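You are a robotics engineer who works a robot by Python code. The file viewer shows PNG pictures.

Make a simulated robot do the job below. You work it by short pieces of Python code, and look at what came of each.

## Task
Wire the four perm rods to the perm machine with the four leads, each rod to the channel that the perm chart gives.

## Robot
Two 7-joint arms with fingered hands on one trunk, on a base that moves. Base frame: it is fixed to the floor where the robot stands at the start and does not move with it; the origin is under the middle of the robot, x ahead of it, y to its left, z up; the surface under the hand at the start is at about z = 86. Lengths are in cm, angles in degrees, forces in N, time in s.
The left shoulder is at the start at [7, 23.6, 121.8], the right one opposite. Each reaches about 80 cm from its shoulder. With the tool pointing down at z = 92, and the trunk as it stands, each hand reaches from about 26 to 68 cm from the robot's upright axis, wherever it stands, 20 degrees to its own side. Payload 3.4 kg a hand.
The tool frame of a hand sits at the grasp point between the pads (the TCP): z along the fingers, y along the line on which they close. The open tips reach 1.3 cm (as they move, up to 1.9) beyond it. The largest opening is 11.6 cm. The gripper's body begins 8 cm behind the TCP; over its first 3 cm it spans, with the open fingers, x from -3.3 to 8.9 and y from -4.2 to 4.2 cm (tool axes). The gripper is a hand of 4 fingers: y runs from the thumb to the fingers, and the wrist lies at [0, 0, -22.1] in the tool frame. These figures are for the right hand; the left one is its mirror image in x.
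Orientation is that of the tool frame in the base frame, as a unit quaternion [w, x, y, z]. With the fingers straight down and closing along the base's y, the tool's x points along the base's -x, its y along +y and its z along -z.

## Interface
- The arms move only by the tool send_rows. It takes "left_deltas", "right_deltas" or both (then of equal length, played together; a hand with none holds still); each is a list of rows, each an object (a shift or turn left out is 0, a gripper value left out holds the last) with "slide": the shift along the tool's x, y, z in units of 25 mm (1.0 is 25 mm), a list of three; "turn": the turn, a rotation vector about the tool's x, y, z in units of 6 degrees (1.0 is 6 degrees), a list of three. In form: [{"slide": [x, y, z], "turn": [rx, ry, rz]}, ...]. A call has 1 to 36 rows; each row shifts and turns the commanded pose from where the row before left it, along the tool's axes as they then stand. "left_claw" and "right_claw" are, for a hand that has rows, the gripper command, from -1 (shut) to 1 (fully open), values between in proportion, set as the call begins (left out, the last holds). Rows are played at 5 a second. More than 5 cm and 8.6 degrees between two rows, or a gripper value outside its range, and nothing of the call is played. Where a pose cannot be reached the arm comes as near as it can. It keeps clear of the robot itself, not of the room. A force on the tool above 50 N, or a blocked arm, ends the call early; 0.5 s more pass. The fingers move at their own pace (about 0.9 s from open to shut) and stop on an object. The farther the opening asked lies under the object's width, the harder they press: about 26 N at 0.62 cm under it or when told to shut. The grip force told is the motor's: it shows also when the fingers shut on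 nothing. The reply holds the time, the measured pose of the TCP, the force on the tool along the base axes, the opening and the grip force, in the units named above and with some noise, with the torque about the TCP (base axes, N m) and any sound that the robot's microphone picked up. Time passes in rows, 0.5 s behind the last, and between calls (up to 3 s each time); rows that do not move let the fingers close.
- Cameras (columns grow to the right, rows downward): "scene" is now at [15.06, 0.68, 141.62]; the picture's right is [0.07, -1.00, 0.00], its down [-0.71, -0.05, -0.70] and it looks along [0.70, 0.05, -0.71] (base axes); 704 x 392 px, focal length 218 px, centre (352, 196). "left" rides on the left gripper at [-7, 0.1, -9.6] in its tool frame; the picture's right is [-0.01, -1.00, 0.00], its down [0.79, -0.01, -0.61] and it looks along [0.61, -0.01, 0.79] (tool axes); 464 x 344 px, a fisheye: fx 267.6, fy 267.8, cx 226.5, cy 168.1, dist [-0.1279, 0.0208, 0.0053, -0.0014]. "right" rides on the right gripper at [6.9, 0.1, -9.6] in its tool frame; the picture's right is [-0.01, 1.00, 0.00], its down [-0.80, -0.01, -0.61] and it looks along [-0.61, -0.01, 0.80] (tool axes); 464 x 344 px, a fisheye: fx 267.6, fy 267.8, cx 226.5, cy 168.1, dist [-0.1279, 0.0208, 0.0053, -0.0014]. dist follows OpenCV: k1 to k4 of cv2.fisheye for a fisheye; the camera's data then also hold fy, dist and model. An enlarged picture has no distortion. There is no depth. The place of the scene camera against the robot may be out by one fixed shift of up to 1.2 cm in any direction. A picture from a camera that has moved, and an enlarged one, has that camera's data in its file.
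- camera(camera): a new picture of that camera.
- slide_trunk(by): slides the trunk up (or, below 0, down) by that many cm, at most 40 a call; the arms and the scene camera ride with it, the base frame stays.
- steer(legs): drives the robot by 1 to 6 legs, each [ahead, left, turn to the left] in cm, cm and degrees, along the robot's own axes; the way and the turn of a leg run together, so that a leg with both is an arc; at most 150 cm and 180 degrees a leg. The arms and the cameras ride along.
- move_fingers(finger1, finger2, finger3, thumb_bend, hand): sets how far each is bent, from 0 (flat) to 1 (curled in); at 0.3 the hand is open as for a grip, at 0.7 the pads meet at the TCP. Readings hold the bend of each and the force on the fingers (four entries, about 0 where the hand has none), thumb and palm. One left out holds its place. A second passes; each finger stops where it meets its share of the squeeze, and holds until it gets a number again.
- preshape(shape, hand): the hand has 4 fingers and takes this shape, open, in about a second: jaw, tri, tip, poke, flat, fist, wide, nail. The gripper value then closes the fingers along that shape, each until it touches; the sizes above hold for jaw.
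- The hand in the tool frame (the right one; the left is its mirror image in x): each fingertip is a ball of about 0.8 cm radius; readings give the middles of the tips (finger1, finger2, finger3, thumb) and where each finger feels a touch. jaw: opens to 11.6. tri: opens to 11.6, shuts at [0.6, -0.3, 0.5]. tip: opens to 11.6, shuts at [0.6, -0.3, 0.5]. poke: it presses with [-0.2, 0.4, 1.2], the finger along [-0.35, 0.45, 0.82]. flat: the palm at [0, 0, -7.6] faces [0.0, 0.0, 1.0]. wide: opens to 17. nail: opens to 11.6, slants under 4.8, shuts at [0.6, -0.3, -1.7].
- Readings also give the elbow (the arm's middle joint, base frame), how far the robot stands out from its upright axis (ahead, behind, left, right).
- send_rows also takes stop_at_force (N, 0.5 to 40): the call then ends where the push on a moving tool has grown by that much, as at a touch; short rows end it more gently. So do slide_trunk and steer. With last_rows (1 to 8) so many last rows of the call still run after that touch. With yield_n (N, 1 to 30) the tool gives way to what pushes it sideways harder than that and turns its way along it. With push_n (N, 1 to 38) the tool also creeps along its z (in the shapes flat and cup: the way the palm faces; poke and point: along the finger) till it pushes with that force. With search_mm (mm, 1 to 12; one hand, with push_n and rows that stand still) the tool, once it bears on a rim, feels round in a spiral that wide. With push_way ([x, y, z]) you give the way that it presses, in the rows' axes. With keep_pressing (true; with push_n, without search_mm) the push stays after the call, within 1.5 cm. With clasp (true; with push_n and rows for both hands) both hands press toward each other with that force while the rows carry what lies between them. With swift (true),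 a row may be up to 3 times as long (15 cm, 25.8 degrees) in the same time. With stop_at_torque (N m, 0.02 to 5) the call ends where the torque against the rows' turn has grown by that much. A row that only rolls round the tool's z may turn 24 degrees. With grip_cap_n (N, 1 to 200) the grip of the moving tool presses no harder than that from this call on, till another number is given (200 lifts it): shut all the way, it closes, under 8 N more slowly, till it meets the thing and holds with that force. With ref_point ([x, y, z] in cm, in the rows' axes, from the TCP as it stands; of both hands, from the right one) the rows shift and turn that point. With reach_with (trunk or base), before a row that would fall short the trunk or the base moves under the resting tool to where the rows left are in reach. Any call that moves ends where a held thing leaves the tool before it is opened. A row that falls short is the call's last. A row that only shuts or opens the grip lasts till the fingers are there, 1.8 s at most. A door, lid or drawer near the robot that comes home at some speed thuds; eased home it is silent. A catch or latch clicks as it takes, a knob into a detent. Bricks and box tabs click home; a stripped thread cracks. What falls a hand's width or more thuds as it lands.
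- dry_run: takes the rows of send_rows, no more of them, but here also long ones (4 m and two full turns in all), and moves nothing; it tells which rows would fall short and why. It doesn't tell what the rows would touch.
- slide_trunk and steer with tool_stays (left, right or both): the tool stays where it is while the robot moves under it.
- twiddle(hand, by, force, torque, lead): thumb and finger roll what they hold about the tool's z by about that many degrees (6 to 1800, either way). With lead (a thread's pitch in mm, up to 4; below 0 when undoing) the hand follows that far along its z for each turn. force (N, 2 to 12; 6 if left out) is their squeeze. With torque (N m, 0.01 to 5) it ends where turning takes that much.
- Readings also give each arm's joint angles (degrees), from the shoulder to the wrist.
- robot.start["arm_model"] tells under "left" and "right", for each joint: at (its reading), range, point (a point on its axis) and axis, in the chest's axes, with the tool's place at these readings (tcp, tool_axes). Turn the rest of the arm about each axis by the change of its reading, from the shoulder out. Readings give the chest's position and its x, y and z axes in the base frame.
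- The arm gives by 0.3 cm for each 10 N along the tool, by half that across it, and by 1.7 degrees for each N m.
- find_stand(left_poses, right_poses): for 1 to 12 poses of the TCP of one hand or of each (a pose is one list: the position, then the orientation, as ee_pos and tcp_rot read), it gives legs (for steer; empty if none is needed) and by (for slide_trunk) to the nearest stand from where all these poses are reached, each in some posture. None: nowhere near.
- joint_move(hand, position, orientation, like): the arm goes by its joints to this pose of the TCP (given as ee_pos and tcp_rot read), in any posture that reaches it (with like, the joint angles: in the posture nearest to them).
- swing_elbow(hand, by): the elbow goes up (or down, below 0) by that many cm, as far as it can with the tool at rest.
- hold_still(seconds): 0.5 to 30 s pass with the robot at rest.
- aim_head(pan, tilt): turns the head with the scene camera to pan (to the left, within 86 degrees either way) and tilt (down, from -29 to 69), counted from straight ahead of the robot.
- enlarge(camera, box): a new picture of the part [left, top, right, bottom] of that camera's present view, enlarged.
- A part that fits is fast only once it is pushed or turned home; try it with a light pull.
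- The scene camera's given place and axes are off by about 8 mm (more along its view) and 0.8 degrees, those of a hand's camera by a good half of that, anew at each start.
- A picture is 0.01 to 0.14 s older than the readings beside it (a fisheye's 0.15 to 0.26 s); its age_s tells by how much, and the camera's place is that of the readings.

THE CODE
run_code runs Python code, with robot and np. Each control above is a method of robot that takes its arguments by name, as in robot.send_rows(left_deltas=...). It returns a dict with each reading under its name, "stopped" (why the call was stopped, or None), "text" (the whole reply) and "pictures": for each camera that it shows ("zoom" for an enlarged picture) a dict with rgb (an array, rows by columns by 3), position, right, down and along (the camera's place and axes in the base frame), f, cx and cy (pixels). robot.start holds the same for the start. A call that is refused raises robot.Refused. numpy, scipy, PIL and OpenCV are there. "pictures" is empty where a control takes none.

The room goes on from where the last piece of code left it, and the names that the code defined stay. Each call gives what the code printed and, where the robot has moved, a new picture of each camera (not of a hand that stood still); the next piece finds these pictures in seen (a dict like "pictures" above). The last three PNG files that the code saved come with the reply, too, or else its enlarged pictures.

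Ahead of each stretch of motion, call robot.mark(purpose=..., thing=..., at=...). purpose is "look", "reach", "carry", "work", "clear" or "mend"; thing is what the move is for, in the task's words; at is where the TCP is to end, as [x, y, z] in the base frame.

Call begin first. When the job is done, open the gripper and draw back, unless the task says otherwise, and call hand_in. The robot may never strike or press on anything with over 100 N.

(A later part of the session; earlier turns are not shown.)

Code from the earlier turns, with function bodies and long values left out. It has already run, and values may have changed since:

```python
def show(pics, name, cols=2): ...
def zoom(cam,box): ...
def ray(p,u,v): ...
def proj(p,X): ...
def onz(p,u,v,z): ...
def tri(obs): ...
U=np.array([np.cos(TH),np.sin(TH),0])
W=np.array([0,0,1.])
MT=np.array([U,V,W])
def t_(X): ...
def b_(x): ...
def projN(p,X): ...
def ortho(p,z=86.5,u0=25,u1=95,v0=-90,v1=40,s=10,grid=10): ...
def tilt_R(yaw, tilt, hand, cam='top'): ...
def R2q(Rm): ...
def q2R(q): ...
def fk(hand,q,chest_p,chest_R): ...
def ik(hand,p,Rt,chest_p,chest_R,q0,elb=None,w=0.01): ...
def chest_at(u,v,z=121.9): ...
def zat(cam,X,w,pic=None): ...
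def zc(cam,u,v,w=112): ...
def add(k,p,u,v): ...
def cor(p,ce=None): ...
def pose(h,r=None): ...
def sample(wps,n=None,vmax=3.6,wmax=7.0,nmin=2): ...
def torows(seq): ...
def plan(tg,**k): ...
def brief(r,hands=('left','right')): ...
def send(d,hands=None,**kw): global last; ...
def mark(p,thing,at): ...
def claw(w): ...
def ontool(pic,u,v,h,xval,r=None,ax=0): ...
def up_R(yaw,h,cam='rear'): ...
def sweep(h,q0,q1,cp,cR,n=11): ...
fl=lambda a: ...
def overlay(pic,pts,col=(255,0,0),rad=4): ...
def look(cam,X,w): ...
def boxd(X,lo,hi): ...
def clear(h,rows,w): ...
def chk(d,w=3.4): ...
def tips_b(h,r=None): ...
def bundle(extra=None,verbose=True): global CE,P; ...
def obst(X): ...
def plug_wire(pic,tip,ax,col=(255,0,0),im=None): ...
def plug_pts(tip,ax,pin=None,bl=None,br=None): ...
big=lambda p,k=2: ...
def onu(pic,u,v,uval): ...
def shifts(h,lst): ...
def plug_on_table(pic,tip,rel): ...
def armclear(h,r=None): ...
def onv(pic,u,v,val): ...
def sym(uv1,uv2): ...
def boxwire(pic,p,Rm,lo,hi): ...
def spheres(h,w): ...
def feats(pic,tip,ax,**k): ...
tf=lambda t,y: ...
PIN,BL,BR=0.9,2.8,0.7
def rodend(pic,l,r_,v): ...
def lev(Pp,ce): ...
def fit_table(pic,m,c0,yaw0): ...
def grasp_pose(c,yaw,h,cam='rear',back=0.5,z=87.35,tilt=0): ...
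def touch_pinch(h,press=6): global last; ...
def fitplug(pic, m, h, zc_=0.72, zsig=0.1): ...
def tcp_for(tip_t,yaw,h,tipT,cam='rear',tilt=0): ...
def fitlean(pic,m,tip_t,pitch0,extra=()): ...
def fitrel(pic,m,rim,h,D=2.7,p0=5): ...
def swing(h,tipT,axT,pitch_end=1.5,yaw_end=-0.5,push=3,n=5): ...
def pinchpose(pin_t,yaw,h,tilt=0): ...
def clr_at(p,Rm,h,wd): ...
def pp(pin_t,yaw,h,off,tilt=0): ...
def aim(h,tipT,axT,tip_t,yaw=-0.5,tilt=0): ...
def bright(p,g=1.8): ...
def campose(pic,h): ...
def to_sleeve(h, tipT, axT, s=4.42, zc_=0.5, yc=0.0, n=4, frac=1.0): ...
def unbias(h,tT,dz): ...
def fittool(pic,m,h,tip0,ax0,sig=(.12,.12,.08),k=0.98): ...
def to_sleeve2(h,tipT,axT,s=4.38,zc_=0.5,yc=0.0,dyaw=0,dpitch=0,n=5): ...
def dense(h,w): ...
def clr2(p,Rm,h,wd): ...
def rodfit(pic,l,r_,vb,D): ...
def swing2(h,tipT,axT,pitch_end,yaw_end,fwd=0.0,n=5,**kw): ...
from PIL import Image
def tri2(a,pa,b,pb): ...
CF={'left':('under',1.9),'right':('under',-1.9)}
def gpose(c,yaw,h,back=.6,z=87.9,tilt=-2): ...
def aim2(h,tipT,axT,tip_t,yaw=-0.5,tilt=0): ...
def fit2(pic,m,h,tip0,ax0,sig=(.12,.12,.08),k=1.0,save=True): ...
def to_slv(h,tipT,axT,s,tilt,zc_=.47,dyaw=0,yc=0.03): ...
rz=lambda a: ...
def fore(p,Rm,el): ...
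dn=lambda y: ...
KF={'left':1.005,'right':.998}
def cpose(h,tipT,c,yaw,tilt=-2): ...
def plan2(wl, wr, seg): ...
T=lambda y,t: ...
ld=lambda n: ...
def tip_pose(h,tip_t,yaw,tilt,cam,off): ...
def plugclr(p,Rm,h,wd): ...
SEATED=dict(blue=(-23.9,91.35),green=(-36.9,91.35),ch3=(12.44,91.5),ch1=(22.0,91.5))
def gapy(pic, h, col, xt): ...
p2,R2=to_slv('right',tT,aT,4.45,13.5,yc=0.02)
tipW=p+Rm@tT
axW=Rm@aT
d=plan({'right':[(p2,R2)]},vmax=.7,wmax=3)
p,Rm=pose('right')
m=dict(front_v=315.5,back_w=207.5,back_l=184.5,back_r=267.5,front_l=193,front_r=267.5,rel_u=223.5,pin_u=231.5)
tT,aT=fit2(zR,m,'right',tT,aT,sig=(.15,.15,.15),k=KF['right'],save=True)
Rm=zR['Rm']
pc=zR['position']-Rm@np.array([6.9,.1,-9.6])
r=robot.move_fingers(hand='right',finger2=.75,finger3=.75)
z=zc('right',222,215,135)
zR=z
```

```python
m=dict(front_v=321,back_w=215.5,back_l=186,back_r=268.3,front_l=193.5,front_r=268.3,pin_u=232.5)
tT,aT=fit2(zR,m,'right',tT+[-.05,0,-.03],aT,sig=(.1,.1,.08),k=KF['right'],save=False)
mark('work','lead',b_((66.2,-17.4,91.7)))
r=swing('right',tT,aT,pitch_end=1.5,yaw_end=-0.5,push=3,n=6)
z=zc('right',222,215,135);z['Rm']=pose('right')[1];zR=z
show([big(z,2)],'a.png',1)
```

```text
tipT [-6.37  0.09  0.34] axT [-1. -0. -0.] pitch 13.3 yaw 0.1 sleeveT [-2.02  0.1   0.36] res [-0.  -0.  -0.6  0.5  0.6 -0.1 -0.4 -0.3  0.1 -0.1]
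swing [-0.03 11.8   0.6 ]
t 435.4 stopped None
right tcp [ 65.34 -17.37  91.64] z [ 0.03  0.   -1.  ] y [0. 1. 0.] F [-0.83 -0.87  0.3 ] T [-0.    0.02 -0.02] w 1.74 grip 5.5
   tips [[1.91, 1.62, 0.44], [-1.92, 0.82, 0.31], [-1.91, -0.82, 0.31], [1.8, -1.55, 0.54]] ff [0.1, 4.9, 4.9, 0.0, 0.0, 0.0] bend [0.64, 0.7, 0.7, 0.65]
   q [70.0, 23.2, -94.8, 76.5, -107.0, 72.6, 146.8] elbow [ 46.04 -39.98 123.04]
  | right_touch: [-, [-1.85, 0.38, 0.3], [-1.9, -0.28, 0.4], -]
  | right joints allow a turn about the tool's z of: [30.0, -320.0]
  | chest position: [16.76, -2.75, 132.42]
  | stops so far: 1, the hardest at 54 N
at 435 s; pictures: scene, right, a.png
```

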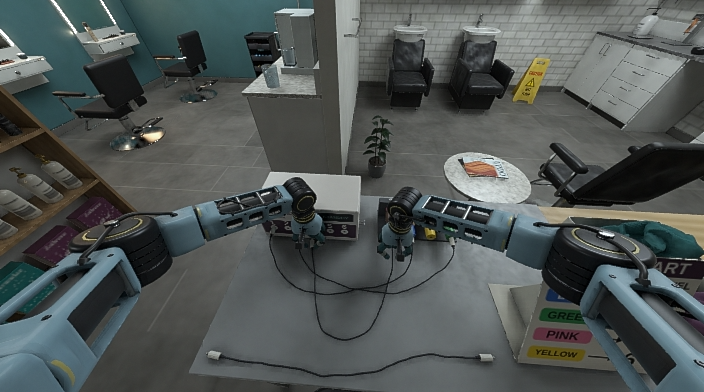

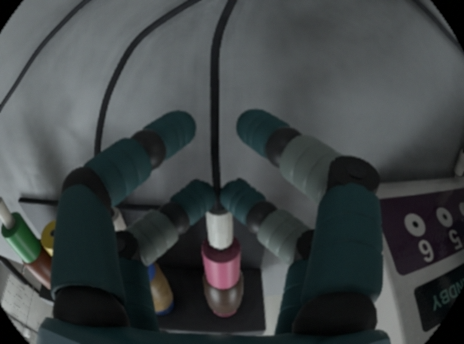

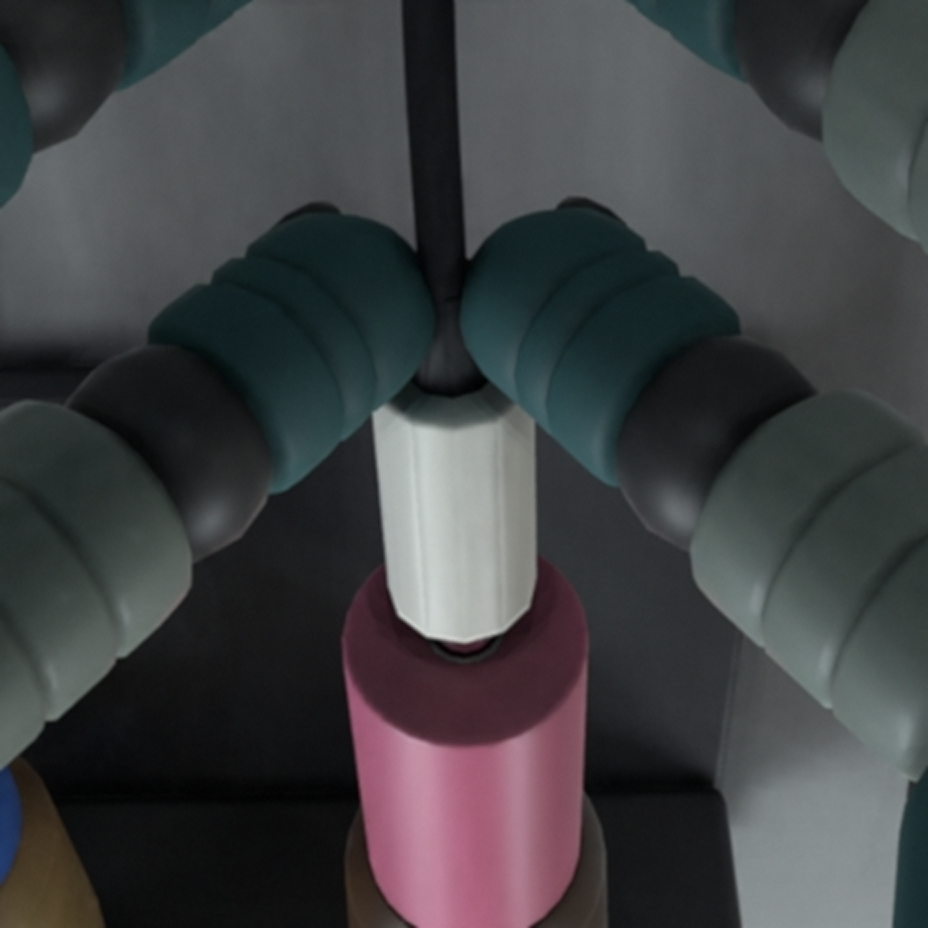

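```python
r=send({'right_deltas':shifts('right',[(0.15,-0.001,0)]*12)},stop_at_force=15)
z=zc('right',222,215,135);z['Rm']=pose('right')[1];zR=z
show([big(z,2)],'a.png',1)
```

```text
t 438.4 stopped stopped in row 12 (right hand): the force on the tool changed by as much as was asked; the commanded pose now lies on the row's line, as far along as the tool got
right tcp [ 66.36 -17.34  91.75] z [ 0.02  0.   -1.  ] y [0. 1. 0.] F [-6.84 -0.48  0.9 ] T [ 0.04 -0.01 -0.04] w 1.74 grip 9.1
   tips [[1.91, 1.62, 0.44], [-1.92, 0.75, 0.31], [-1.91, -0.82, 0.31], [1.8, -1.55, 0.54]] ff [0.1, 9.1, 9.4, 0.1, 0.1, 0.0] bend [0.64, 0.7, 0.7, 0.65]
   q [70.1, 21.1, -94.1, 71.9, -105.6, 73.1, 143.8] elbow [ 46.55 -39.01 123.16]
  | right_touch: [-, [-2.04, 0.39, 0.39], [-2.04, -0.37, 0.4], -]
  | right joints allow a turn about the tool's z of: [30.0, -310.0]
  | chest position: [16.62, -2.84, 132.38]
  | heard: snap
  | stops so far: 1, the hardest at 54 N
  | stopped in row 12 (right hand): the force on the tool changed by as much as was asked; the commanded pose now lies on the row's line, as far along as the tool got
at 438 s; pictures: scene, right, a.png
```

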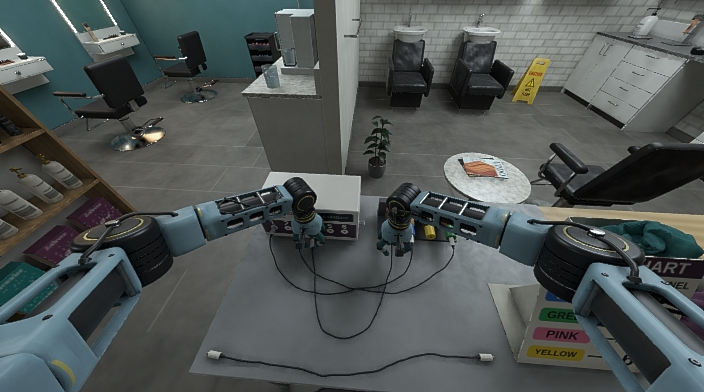

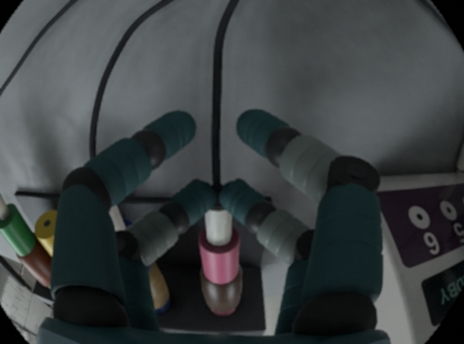

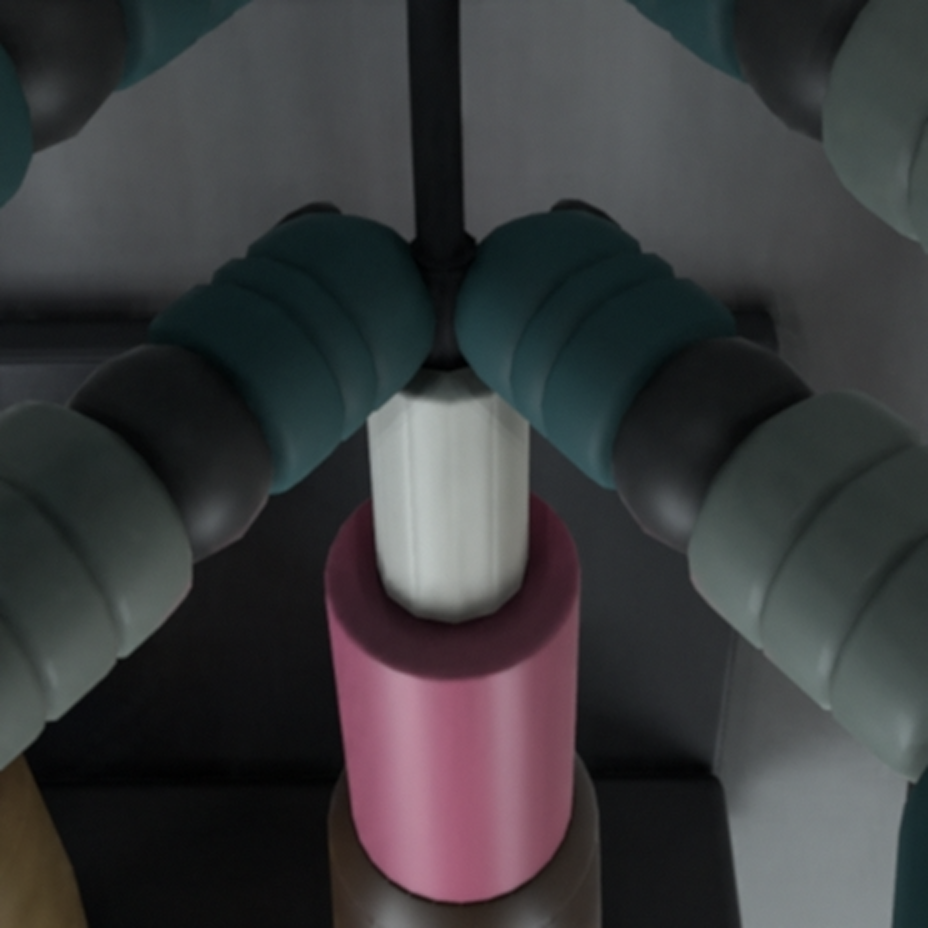

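```python
SEATED['pink']=(-17.4,91.35)
pl=robot.camera(camera='left')['pictures']['left'];pl['cam']='left'
ps=robot.camera(camera='scene')['pictures']['scene'];ps['cam']='scene'
show([big(bright(pl,1.5),2)],'a.png',1)
Image.fromarray(ortho(cor(ps),86.3,28,85,-50,35,12,10)).save('c.png')
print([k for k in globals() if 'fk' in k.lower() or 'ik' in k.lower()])
print(robot.start['arm_model']['right'])
```

```text
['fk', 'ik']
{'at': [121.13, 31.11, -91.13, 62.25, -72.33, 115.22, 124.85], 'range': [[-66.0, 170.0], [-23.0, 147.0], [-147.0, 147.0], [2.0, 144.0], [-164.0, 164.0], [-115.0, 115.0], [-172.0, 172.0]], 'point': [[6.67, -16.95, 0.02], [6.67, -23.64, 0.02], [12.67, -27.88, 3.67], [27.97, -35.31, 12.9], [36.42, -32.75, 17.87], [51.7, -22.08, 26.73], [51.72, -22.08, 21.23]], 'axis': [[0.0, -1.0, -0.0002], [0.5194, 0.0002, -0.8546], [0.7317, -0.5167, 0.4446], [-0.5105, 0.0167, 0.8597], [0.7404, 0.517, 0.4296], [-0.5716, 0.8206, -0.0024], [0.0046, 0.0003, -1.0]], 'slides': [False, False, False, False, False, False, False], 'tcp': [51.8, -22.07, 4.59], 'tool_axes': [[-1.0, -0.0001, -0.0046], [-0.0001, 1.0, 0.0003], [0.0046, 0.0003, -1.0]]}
at 438 s; pictures: a.png, c.png
```

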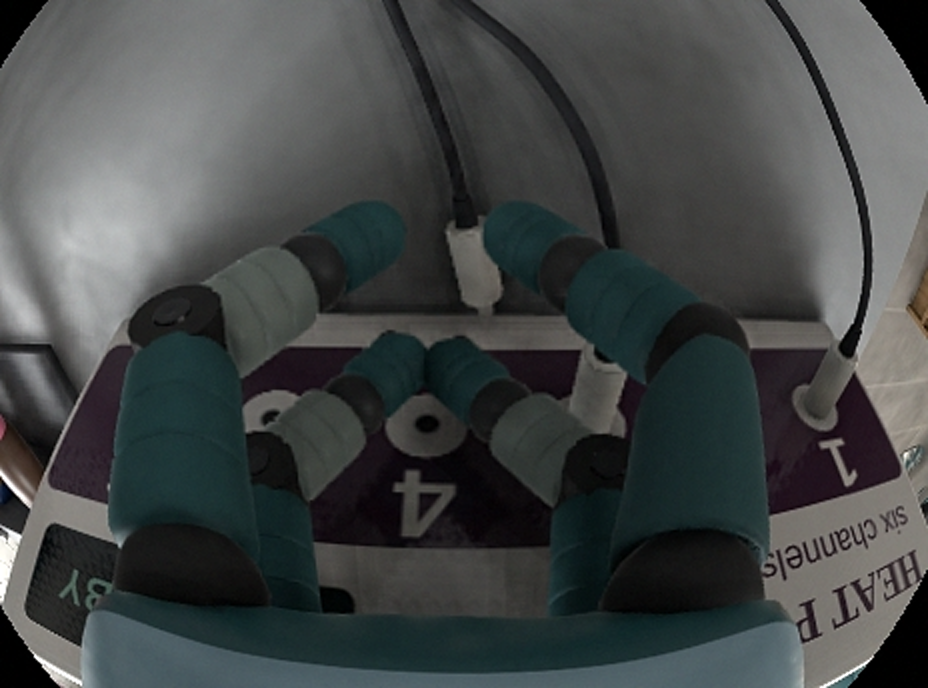

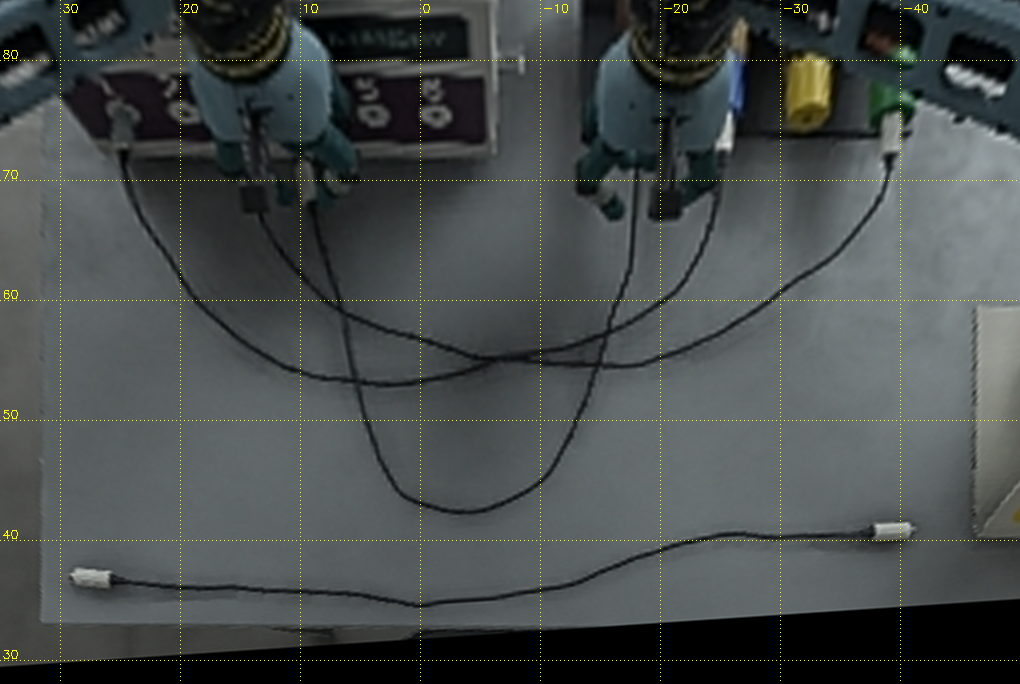

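```python
offL=(1.9,0.46,0.55)
wl=[tip_pose('left',(65.4,7.8,91.4),14,0,'under',offL),tip_pose('left',(64.1,7.7,89.8),28,-4,'under',offL),tip_pose('left',(63.8,7.62,87.65),32,-6,'under',offL)]
d=plan({'left':wl},vmax=1.1,wmax=5);n=len(d['left_deltas']);print(n)
seq=sample([pose('left')]+wl,vmax=1.1,wmax=5);print([plugclr(*s,'left',1.7)['ch3'] for s in seq])
rr=[(-.15,0,0),(-.15,0,0),(-.05,0,.1),(-.1,0,.5),(-.3,0,.9),(-.4,0,.9),(-.4,0,.6),(-.2,0,.2)]
d['right_deltas']=shifts('right',rr)+[{}]*(n-len(rr))
chk(d,1.8)
```

```text
11
[0.76, 0.73, 0.66, 0.97, 1.42, 2.02, 2.56, 3.07, 3.51, 3.82, 4.12, 4.23]
left 11 rows; clearance {'machine': (1.8, 'root', 0), 'table': (0.9, 'tip', 10)}
right 11 rows; clearance {'machine': (5.1, 'knuckle', 0), 'rods': (2.6, 'mid', 0), 'table': (4.4, 'tip', 0)}
every row is in reach
at 438 s; pictures: scene
```

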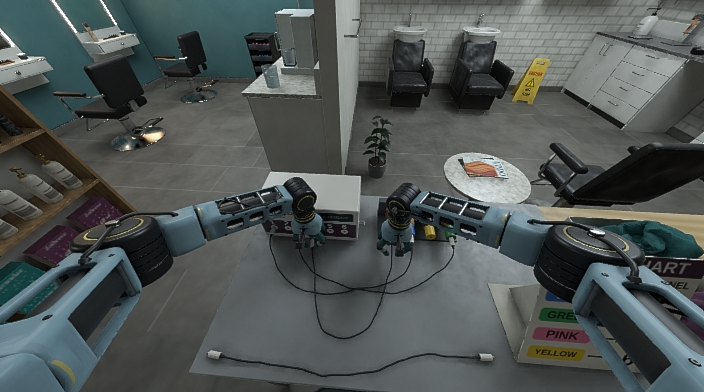

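```python
mark('mend','lead',wl[-1][0]-.5*W)
r=send(d,right_claw=claw(2.1))
z=zc('left',222,190,150)
show([big(bright(z,1.4),2)],'a.png',1)
```

```text
t 441.0 stopped None
left tcp [61.95  7.19 88.5 ] z [-0.09 -0.05 -0.99] y [ 0.53 -0.85 -0.  ] F [-0.29 -0.53  0.7 ] T [-0.01  0.01  0.  ] w 1.72 grip 0.0
   tips [[-1.92, 1.65, 0.46], [1.91, 1.12, 0.64], [1.88, -0.19, 0.45], [-1.86, -1.55, 0.58]] ff [0.1, 0.1, 0.0, 0.0, 0.0, 0.0] bend [0.65, 0.67, 0.73, 0.65]
   q [57.2, 33.5, -81.9, 80.0, 70.5, -76.5, -11.6] elbow [ 42.48  28.08 119.56]
right tcp [ 64.86 -17.43  94.88] z [ 0.03 -0.   -1.  ] y [ 0.  1. -0.] F [ 0.81  1.41 -0.1 ] T [-0.01 -0.01  0.02] w 2.02 grip 0.1
   tips [[1.9, 1.8, 0.49], [-1.93, 1.92, 0.38], [-1.87, -1.86, 0.5], [1.79, -1.9, 0.52]] ff [0.0, 0.0, 0.0, 0.0, 0.0, 0.0] bend [0.63, 0.63, 0.63, 0.63]
   q [72.7, 25.7, -93.3, 82.2, -105.7, 76.5, 148.8] elbow [ 46.13 -41.15 124.45]
  | left joints allow a turn about the tool's z of: [160.0, -190.0]
  | right joints allow a turn about the tool's z of: [20.0, -320.0]
  | chest position: [16.8, -2.82, 132.26]
  | stops so far: 1, the hardest at 54 N
at 441 s; pictures: scene, right, left, a.png
```

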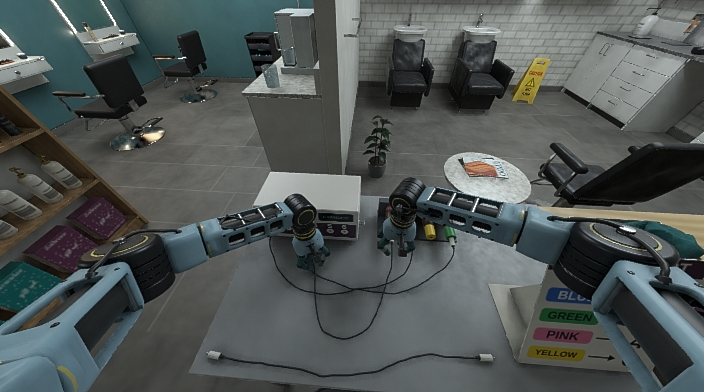

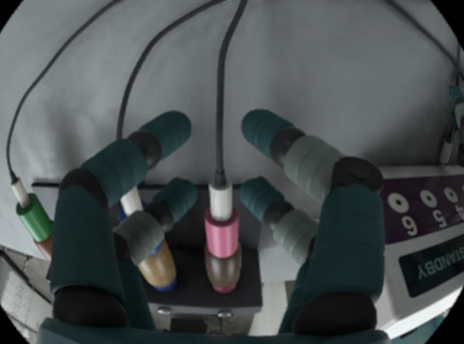

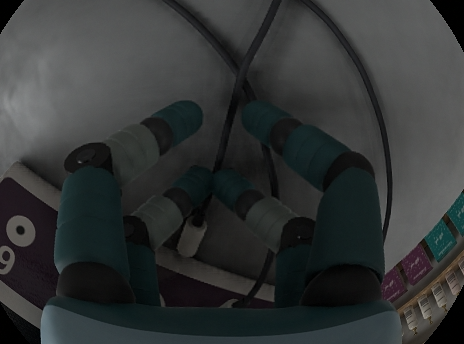

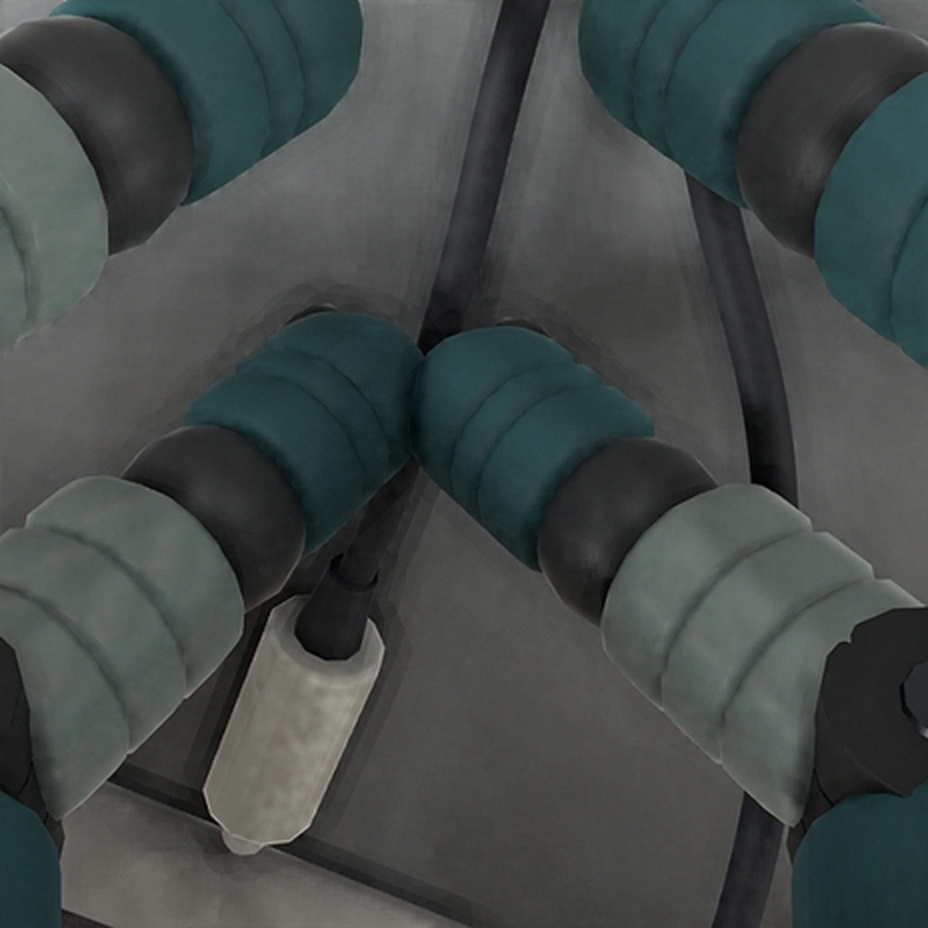

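```python
p,Rm=pose('left');pl=dict(seen['left'],cam='left')
a=t_(onz(cor(z),(462)/2,(240)/2,86.2));b=t_(onz(cor(z),440/2,320/2,86.2));c=t_(onz(cor(z),362/2,565/2,86.5))
print(a,b,c,'groove',t_(p+Rm@np.array(offL)))
gq=t_(p+Rm@np.array(offL));vv=np.interp(63.8,[a[0],b[0],c[0]],[a[1],b[1],c[1]]);print(vv)
g=tip_pose('left',(63.8,vv,87.45),32,-10,'under',offL)
d=plan({'left':[g]},vmax=.5,wmax=3);d['left_deltas']+=[{'slide':fl(g[1].T@(-W)*.12/2.5)}]*8
chk(d,1.7)
r=send(d,stop_at_force=2.2)
p,Rm=pose('left');print('tip',t_(p+Rm@np.array(offL)))
```

```text
[62.9   7.49 86.2 ] [63.78  7.78 86.2 ] [66.72  8.57 86.5 ] groove [63.75  7.76 87.75]
7.782183918231652
left 11 rows; clearance {'machine': (3.5, 'root', 10), 'table': (-0.3, 'tip', 10)}
every row is in reach
t 443.3 stopped stopped in row 9 (left hand): the force on the tool changed by as much as was asked; the commanded pose now lies on the row's line, as far along as the tool got
left tcp [61.97  7.12 87.87] z [-0.14 -0.1  -0.98] y [ 0.53 -0.85  0.  ] F [-0.28  0.1  -0.2 ] T [ 0.02 -0.02  0.01] w 1.72 grip 0.0
   tips [[-1.92, 1.65, 0.46], [1.91, 1.12, 0.64], [1.88, -0.19, 0.45], [-1.86, -1.55, 0.58]] ff [0.0, 0.0, 0.1, 0.2, 0.0, 0.1] bend [0.65, 0.68, 0.73, 0.65]
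   q [56.4, 32.3, -80.4, 75.3, 74.4, -76.8, -15.9] elbow [ 42.38  27.57 119.18]
  | left joints allow a turn about the tool's z of: [150.0, -190.0]
  | chest position: [16.8, -2.8, 132.26]
  | stops so far: 1, the hardest at 54 N
  | stopped in row 9 (left hand): the force on the tool changed by as much as was asked; the commanded pose now lies on the row's line, as far along as the tool got
tip [63.72  7.67 87.  ]
at 443 s; pictures: scene, left
```

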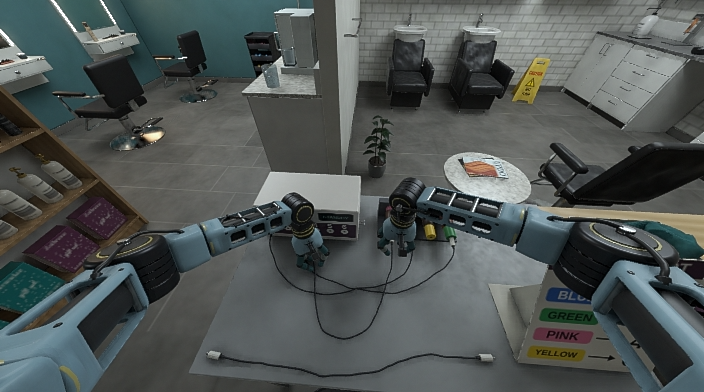

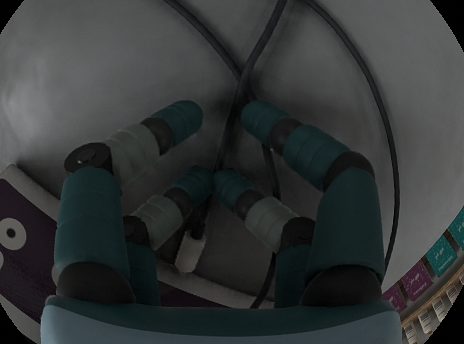

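```python
p,Rm=pose('left');z0=86.97
wp=[tip_pose('left',(62.6,6.4,z0),30,-12,'under',offL),tip_pose('left',(61.6,3.8,z0),26,-13,'under',offL),tip_pose('left',(60.4,1.2,z0),22,-13,'under',offL)]
d=plan({'left':wp},vmax=0.8,wmax=4);print(len(d['left_deltas']));chk(d,1.7)
mark('mend','lead',wp[-1][0])
r=send(d,push_n=2.5,push_way=fl(Rm.T@(-W)))
p,Rm=pose('left');print('tip',t_(p+Rm@np.array(offL)))
z=zc('left',222,210,190);z['Rm']=Rm;zL=z
show([big(bright(z,1.4),2)],'a.png',1)
```

```text
12
left 12 rows; clearance {'machine': (3.7, 'root', 0), 'table': (0.2, 'tip', 0)}
every row is in reach
t 444.9 stopped stopped in row 5 (left hand): the held thing left the tool; the commanded pose is now the measured one
left tcp [61.25  6.24 87.98] z [-0.17 -0.1  -0.98] y [ 0.51 -0.86  0.  ] F [-0.04 -0.41 -0.6 ] T [ 0.01  0.01 -0.02] w 1.72 grip 0.0
   tips [[-1.92, 1.65, 0.46], [1.91, 1.12, 0.64], [1.88, -0.19, 0.45], [-1.86, -1.55, 0.58]] ff [0.1, 0.1, 0.0, 0.0, 0.0, 0.0] bend [0.65, 0.68, 0.73, 0.65]
   q [56.0, 31.7, -80.2, 75.9, 75.1, -77.8, -16.6] elbow [ 42.25  27.39 119.06]
  | left joints allow a turn about the tool's z of: [150.0, -190.0]
  | chest position: [16.78, -2.81, 132.26]
  | stops so far: 1, the hardest at 54 N
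  | stopped in row 5 (left hand): the held thing left the tool; the commanded pose is now the measured one
tip [62.99  6.74 87.07]
at 445 s; pictures: scene, left, a.png
```

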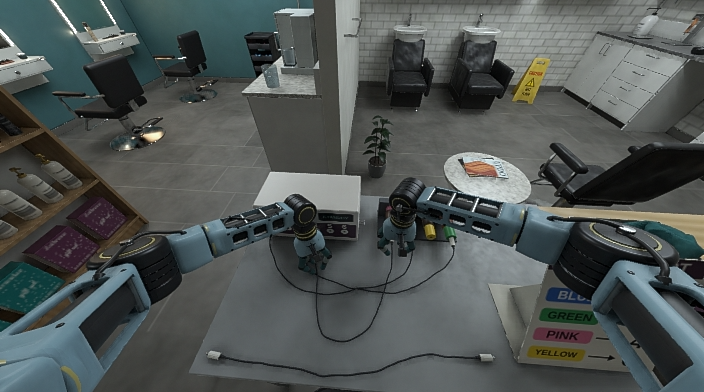

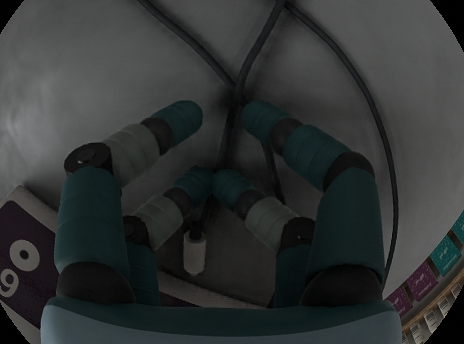

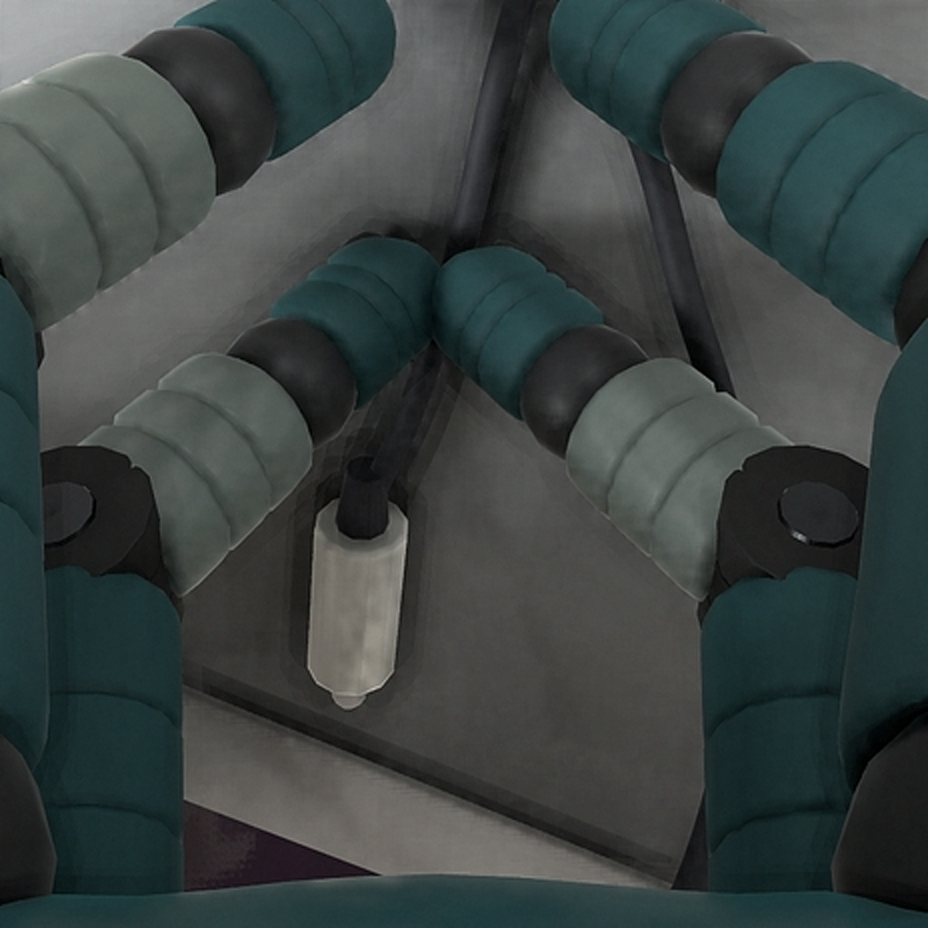

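```python
p,Rm=pose('left');z0=t_(p+Rm@np.array(offL))[2]
wp=[tip_pose('left',(61.7,3.9,z0),26,-13,'under',offL),tip_pose('left',(60.5,1.2,z0),22,-13,'under',offL)]
d=plan({'left':wp},vmax=0.8,wmax=4);d['left_deltas']=[{},{}]+d['left_deltas']
r=send(d,push_n=3.5,push_way=fl(Rm.T@(-W)))
p,Rm=pose('left');print('tip',t_(p+Rm@np.array(offL)))
z=zc('left',222,210,190);z['Rm']=Rm;zL=z
show([big(bright(z,1.4),2)],'a.png',1)
```

```text
t 447.9 stopped None
left tcp [58.78  1.12 87.96] z [-0.2  -0.08 -0.98] y [ 0.38 -0.93 -0.  ] F [0.33 0.94 3.9 ] T [ 0.02 -0.05  0.01] w 1.72 grip 2.5
   tips [[-1.92, 1.65, 0.46], [1.9, 1.0, 0.65], [1.86, -0.34, 0.46], [-1.86, -1.55, 0.58]] ff [0.0, 4.9, 0.0, 0.1, 0.0, 0.0] bend [0.65, 0.68, 0.72, 0.65]
   q [55.8, 25.4, -81.9, 76.9, 73.5, -80.0, -17.4] elbow [ 43.13  24.65 118.23]
  | left_touch: [-, [2.12, 0.79, 1.02], -, -]
  | left joints allow a turn about the tool's z of: [150.0, -220.0]
  | chest position: [16.77, -2.84, 132.26]
  | stops so far: 1, the hardest at 54 N
tip [60.56  1.35 87.01]
at 448 s; pictures: scene, left, a.png
```

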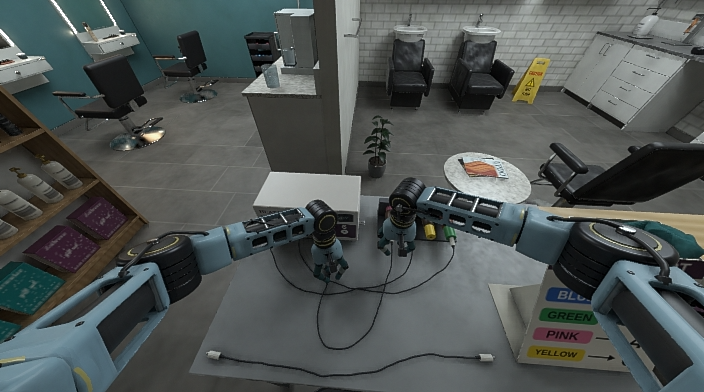

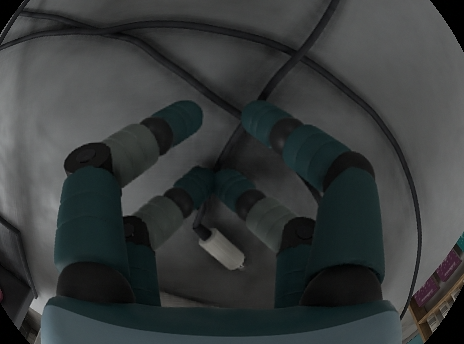

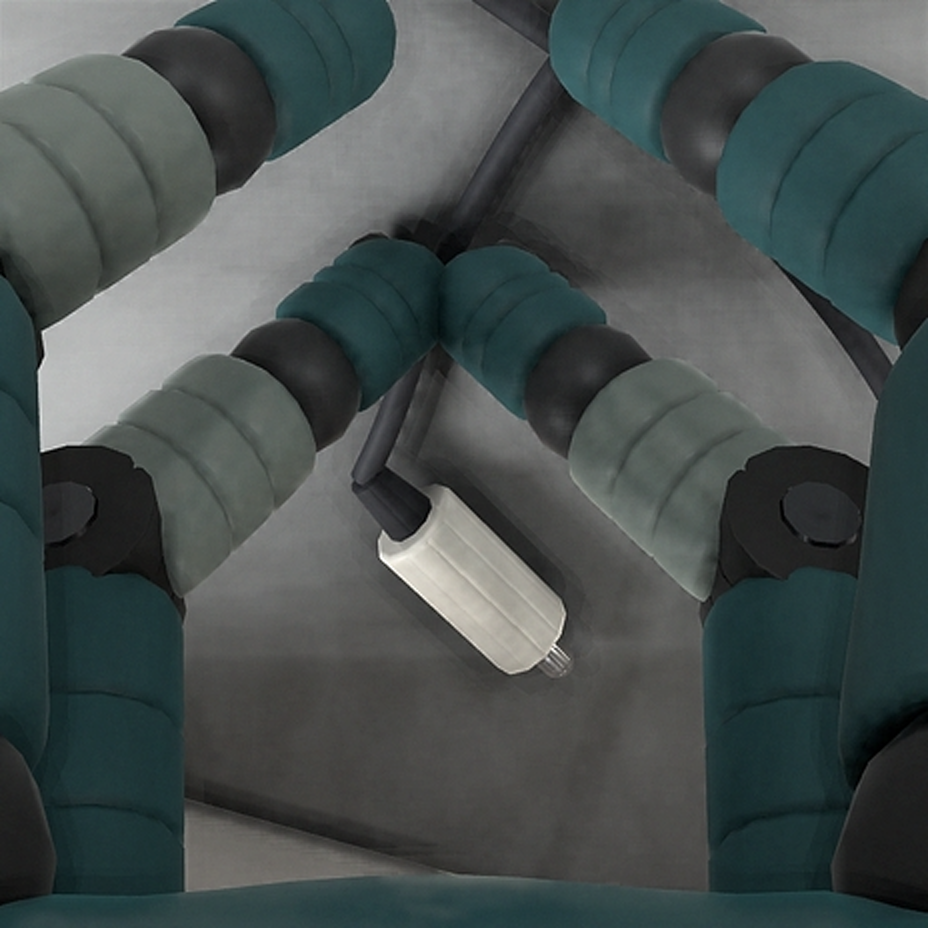

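```python
c0,y0=plug_on_table(zL,(562/2,668/2),(368/2,478/2))
m=dict(front_v=337.5,front_r=283.5,back_l=189,back_w=280,rel_u=185,pin_u=279,pin_v=339.5)
m.pop('back_w')
cL,yL=fit_table(zL,m,c0,y0)
ax=b_((np.cos(np.radians(yL)),np.sin(np.radians(yL)),0))
show([big(plug_wire(zL,b_(cL)+ax*(PIN+BL/2),ax,im=bright(zL,1.3)['rgb']),2)],'a.png',1)
def machclr(p,Rm,h,wd):
    C,rad=dense(h,wd);X=(p+C@Rm.T)@MT.T;o=obst(X);return {k:round(float((v-rad).min()),2) for k,v in o.items() if k in('machine','table')}
for dy in(0,-4,-8):
    g=gpose(cL,yL+dy,'left',back=.25,z=87.45,tilt=-1.3);print(t_(g[0]),machclr(*g,'left',1.7),plugclr(*g,'left',1.7)['ch3'])
```

```text
plug centre [64.99  3.53 86.7 ] yaw 60.8 len 4.69
centre [65.02  3.6 ] yaw 60.1 [ 1.  -0.8 -0.   0.4  0.5 -1.1]
[63.96  1.75 87.45] {'machine': 0.84} 7.48
[63.83  1.83 87.45] {'machine': 1.05} 7.17
[63.71  1.91 87.45] {'machine': 1.28} 6.85
at 448 s; pictures: a.png
```

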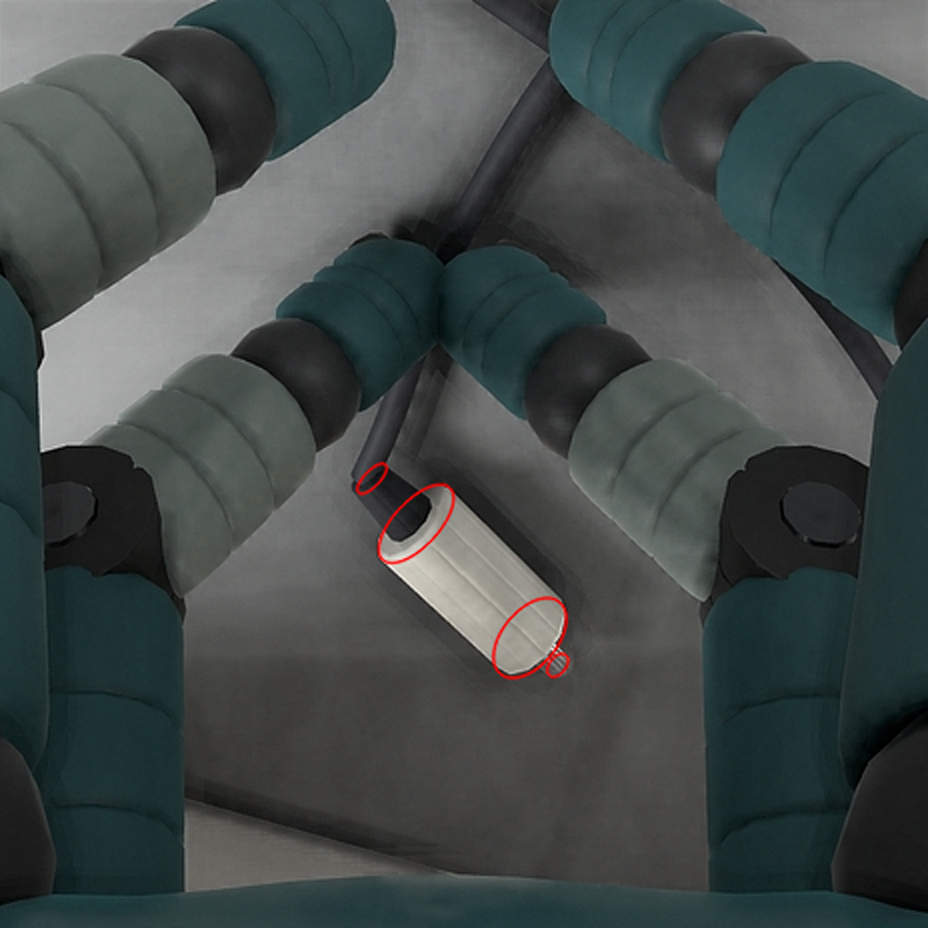

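```python
g=gpose(cL,yL-3,'left',back=.25,z=88.2,tilt=-5)
p,Rm=pose('left')
wp=[(p+b_((.15,0,1.2)),tilt_R(25,-11,'left','under')),(b_((61.6,1.5,90.0)),tilt_R(43,-7,'left','under')),(g[0]+1.3*W-.1*U,tilt_R(yL-4,-5,'left','under')),g]
d=plan({'left':wp},vmax=1.1,wmax=5.5);print(len(d['left_deltas']));chk(d,1.9)
print(machclr(g[0]-.45*W,g[1],'left',1.9))
mark('reach','lead',g[0]-.45*W)
r=send(d,left_claw=claw(1.85))
z=zc('left',222,200,135);z['Rm']=pose('left')[1];zL=z
show([big(bright(z,1.3),2)],'a.png',1)
```

```text
11
left 11 rows; clearance {'machine': (0.9, 'knuckle', 10), 'table': (0.6, 'tip', 0)}
every row is in reach
{'machine': 0.85}
t 450.7 stopped None
left tcp [63.72  1.84 87.86] z [-0.05 -0.08 -1.  ] y [ 0.84 -0.55  0.  ] F [-0.03 -0.09  0.  ] T [ 0.06 -0.03  0.02] w 1.83 grip 0.1
   tips [[-1.96, 1.74, 0.45], [1.93, 1.63, 0.51], [1.94, -1.82, 0.47], [-1.94, -1.69, 0.42]] ff [0.0, 0.1, 0.0, 0.0, 0.0, 0.0] bend [0.64, 0.64, 0.63, 0.64]
   q [55.0, 24.0, -77.9, 73.1, 65.3, -76.5, 14.8] elbow [ 43.46  24.04 117.81]
  | left joints allow a turn about the tool's z of: [190.0, -190.0]
  | chest position: [16.8, -2.84, 132.26]
  | stops so far: 1, the hardest at 54 N
at 451 s; pictures: scene, left, a.png
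```

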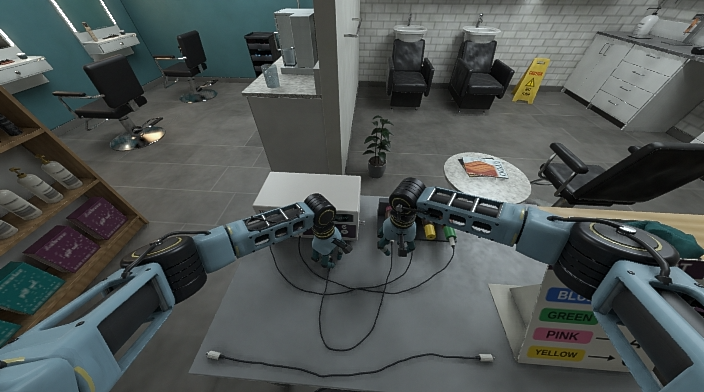

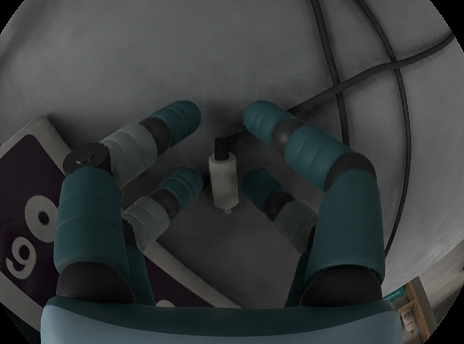

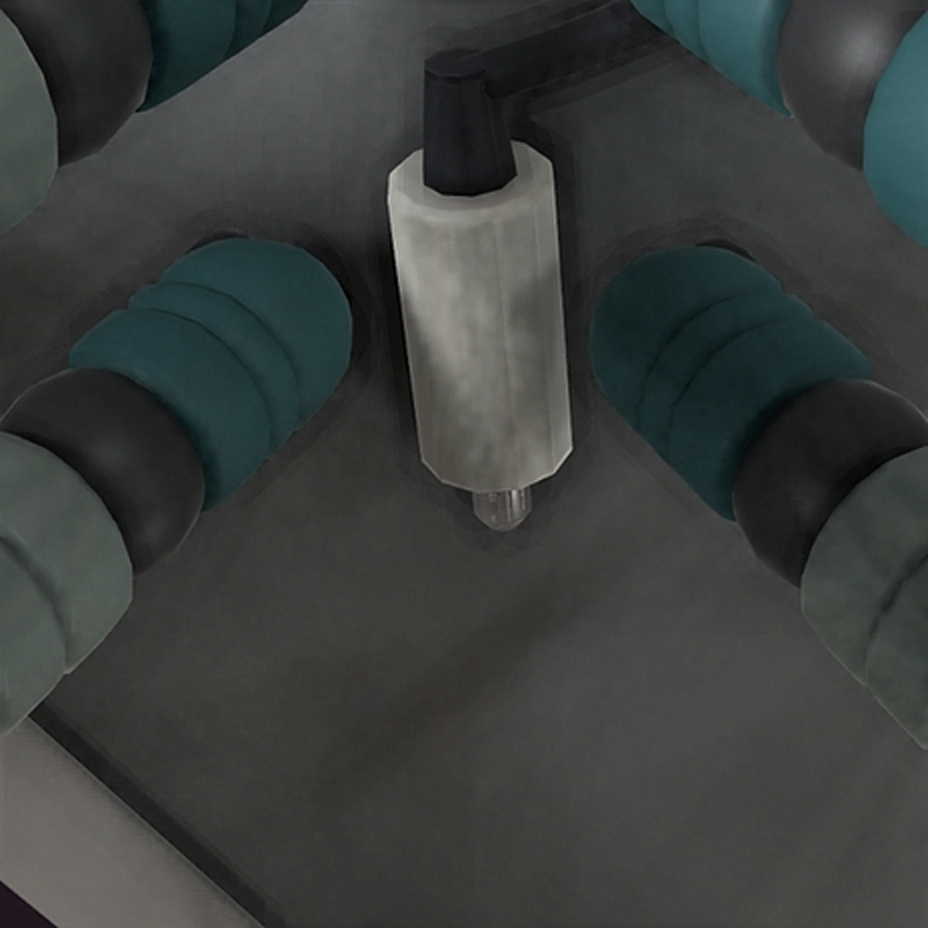

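```python
m=dict(front_v=246,back_w=112,back_l=194,back_r=277.5,front_l=210,front_r=287,rel_u=226.5,pin_v=265.5,pin_u=251)
cL,yL=fit_table(zL,m,cL,yL)
gy=gapy(zL,'left',236,1.9);print('gap y',gy)
p,Rm=pose('left');print('centre in tool',Rm.T@(b_(cL)-p))
g=gpose(cL,yL-3,'left',back=.25,z=87.85,tilt=-5);g=(g[0]-g[1][:,1]*gy,g[1])
print('shift',Rm.T@(g[0]-p),machclr(g[0]-.3*W,g[1],'left',1.7))
pl=dict(seen['left'],cam='left')
for q in [(228,140),(245,132),(290,112),(310,102)]:
    print(q,Rm.T@(onz(cor(pl),*q,86.25)-p))
```

```text
centre [64.97  3.45] yaw 62.1 [ 1.9  1.  -1.7 -0.7  0.3 -0.5  2.  -3.4  0.7]
gap y -0.0028362511632280163
centre in tool [2.13 0.17 0.96]
shift [-0.06  0.25  0.02] {'machine': 0.82}
(228, 140) [-0.06  0.    1.62]
(245, 132) [-0.52 -0.84  1.67]
(290, 112) [-1.69 -3.06  1.78]
(310, 102) [-2.31 -4.06  1.83]
at 451 s; pictures: none, as the robot has not moved
```

```python
def picp(pic,h):
    return pic['position']-pic['Rm']@(np.array([6.9,.1,-9.6]) if h=='right' else np.array([-7,.1,-9.6]))
def pick_shift(pic,h,c,yaw,gapcol,back=.25):
    Rm=pic['Rm'];pc=picp(pic,h);y=np.radians(yaw)
    t=Rm.T@(b_(np.array(c)-back*np.array([np.cos(y),np.sin(y),0]))-pc);gy=gapy(pic,h,gapcol,CF[h][1])
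    print('pinch point in tool',t,'gap y %.2f'%gy,'-> shift x %.2f y %.2f'%(t[0]-CF[h][1],t[1]-gy));return t[0]-CF[h][1],t[1]-gy
pick_shift(zL,'left',cL,yL,236);print(t_(picp(zL,'left')))
```

```text
pinch point in tool [ 2.03 -0.07  1.18] gap y -0.00 -> shift x 0.13 y -0.07
[63.87  1.59 88.06]
at 451 s; pictures: none, as the robot has not moved
```

```python
Rm=pose('left')[1]
rows=[{'slide':[0.08/2.5,-0.12/2.5,0]},{}]+[{'slide':fl(Rm.T@(-W)*.11/2.5)}]*9
r=send({'left_deltas':rows},left_claw=claw(1.62),stop_at_force=3.5)
z=zc('left',222,200,135);z['Rm']=pose('left')[1];zL=z
show([big(bright(z,1.3),2)],'a.png',1)
```

```text
t 453.2 stopped stopped in row 10 (left hand): the force on the tool changed by as much as was asked; the commanded pose now lies on the row's line, as far along as the tool got
left tcp [63.74  1.92 87.68] z [-0.05 -0.08 -1.  ] y [ 0.84 -0.55 -0.  ] F [-0.09  0.03  1.8 ] T [0.05 0.   0.02] w 1.52 grip 0.2
   tips [[-1.87, 1.49, 0.4], [1.83, 1.6, 0.47], [1.9, -1.57, 0.44], [-1.95, -1.63, 0.51]] ff [0.0, 0.0, 1.1, 0.0, 0.1, 0.1] bend [0.65, 0.64, 0.65, 0.65]
   q [54.7, 23.9, -77.9, 72.5, 65.1, -76.2, 14.4] elbow [ 43.25  24.03 117.71]
  | left_touch: [-, -, [2.34, -1.71, 1.42], -]
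  | left joints allow a turn about the tool's z of: [190.0, -190.0]
  | chest position: [16.79, -2.85, 132.26]
  | stops so far: 1, the hardest at 54 N
  | stopped in row 10 (left hand): the force on the tool changed by as much as was asked; the commanded pose now lies on the row's line, as far along as the tool got
at 453 s; pictures: scene, left, a.png
```

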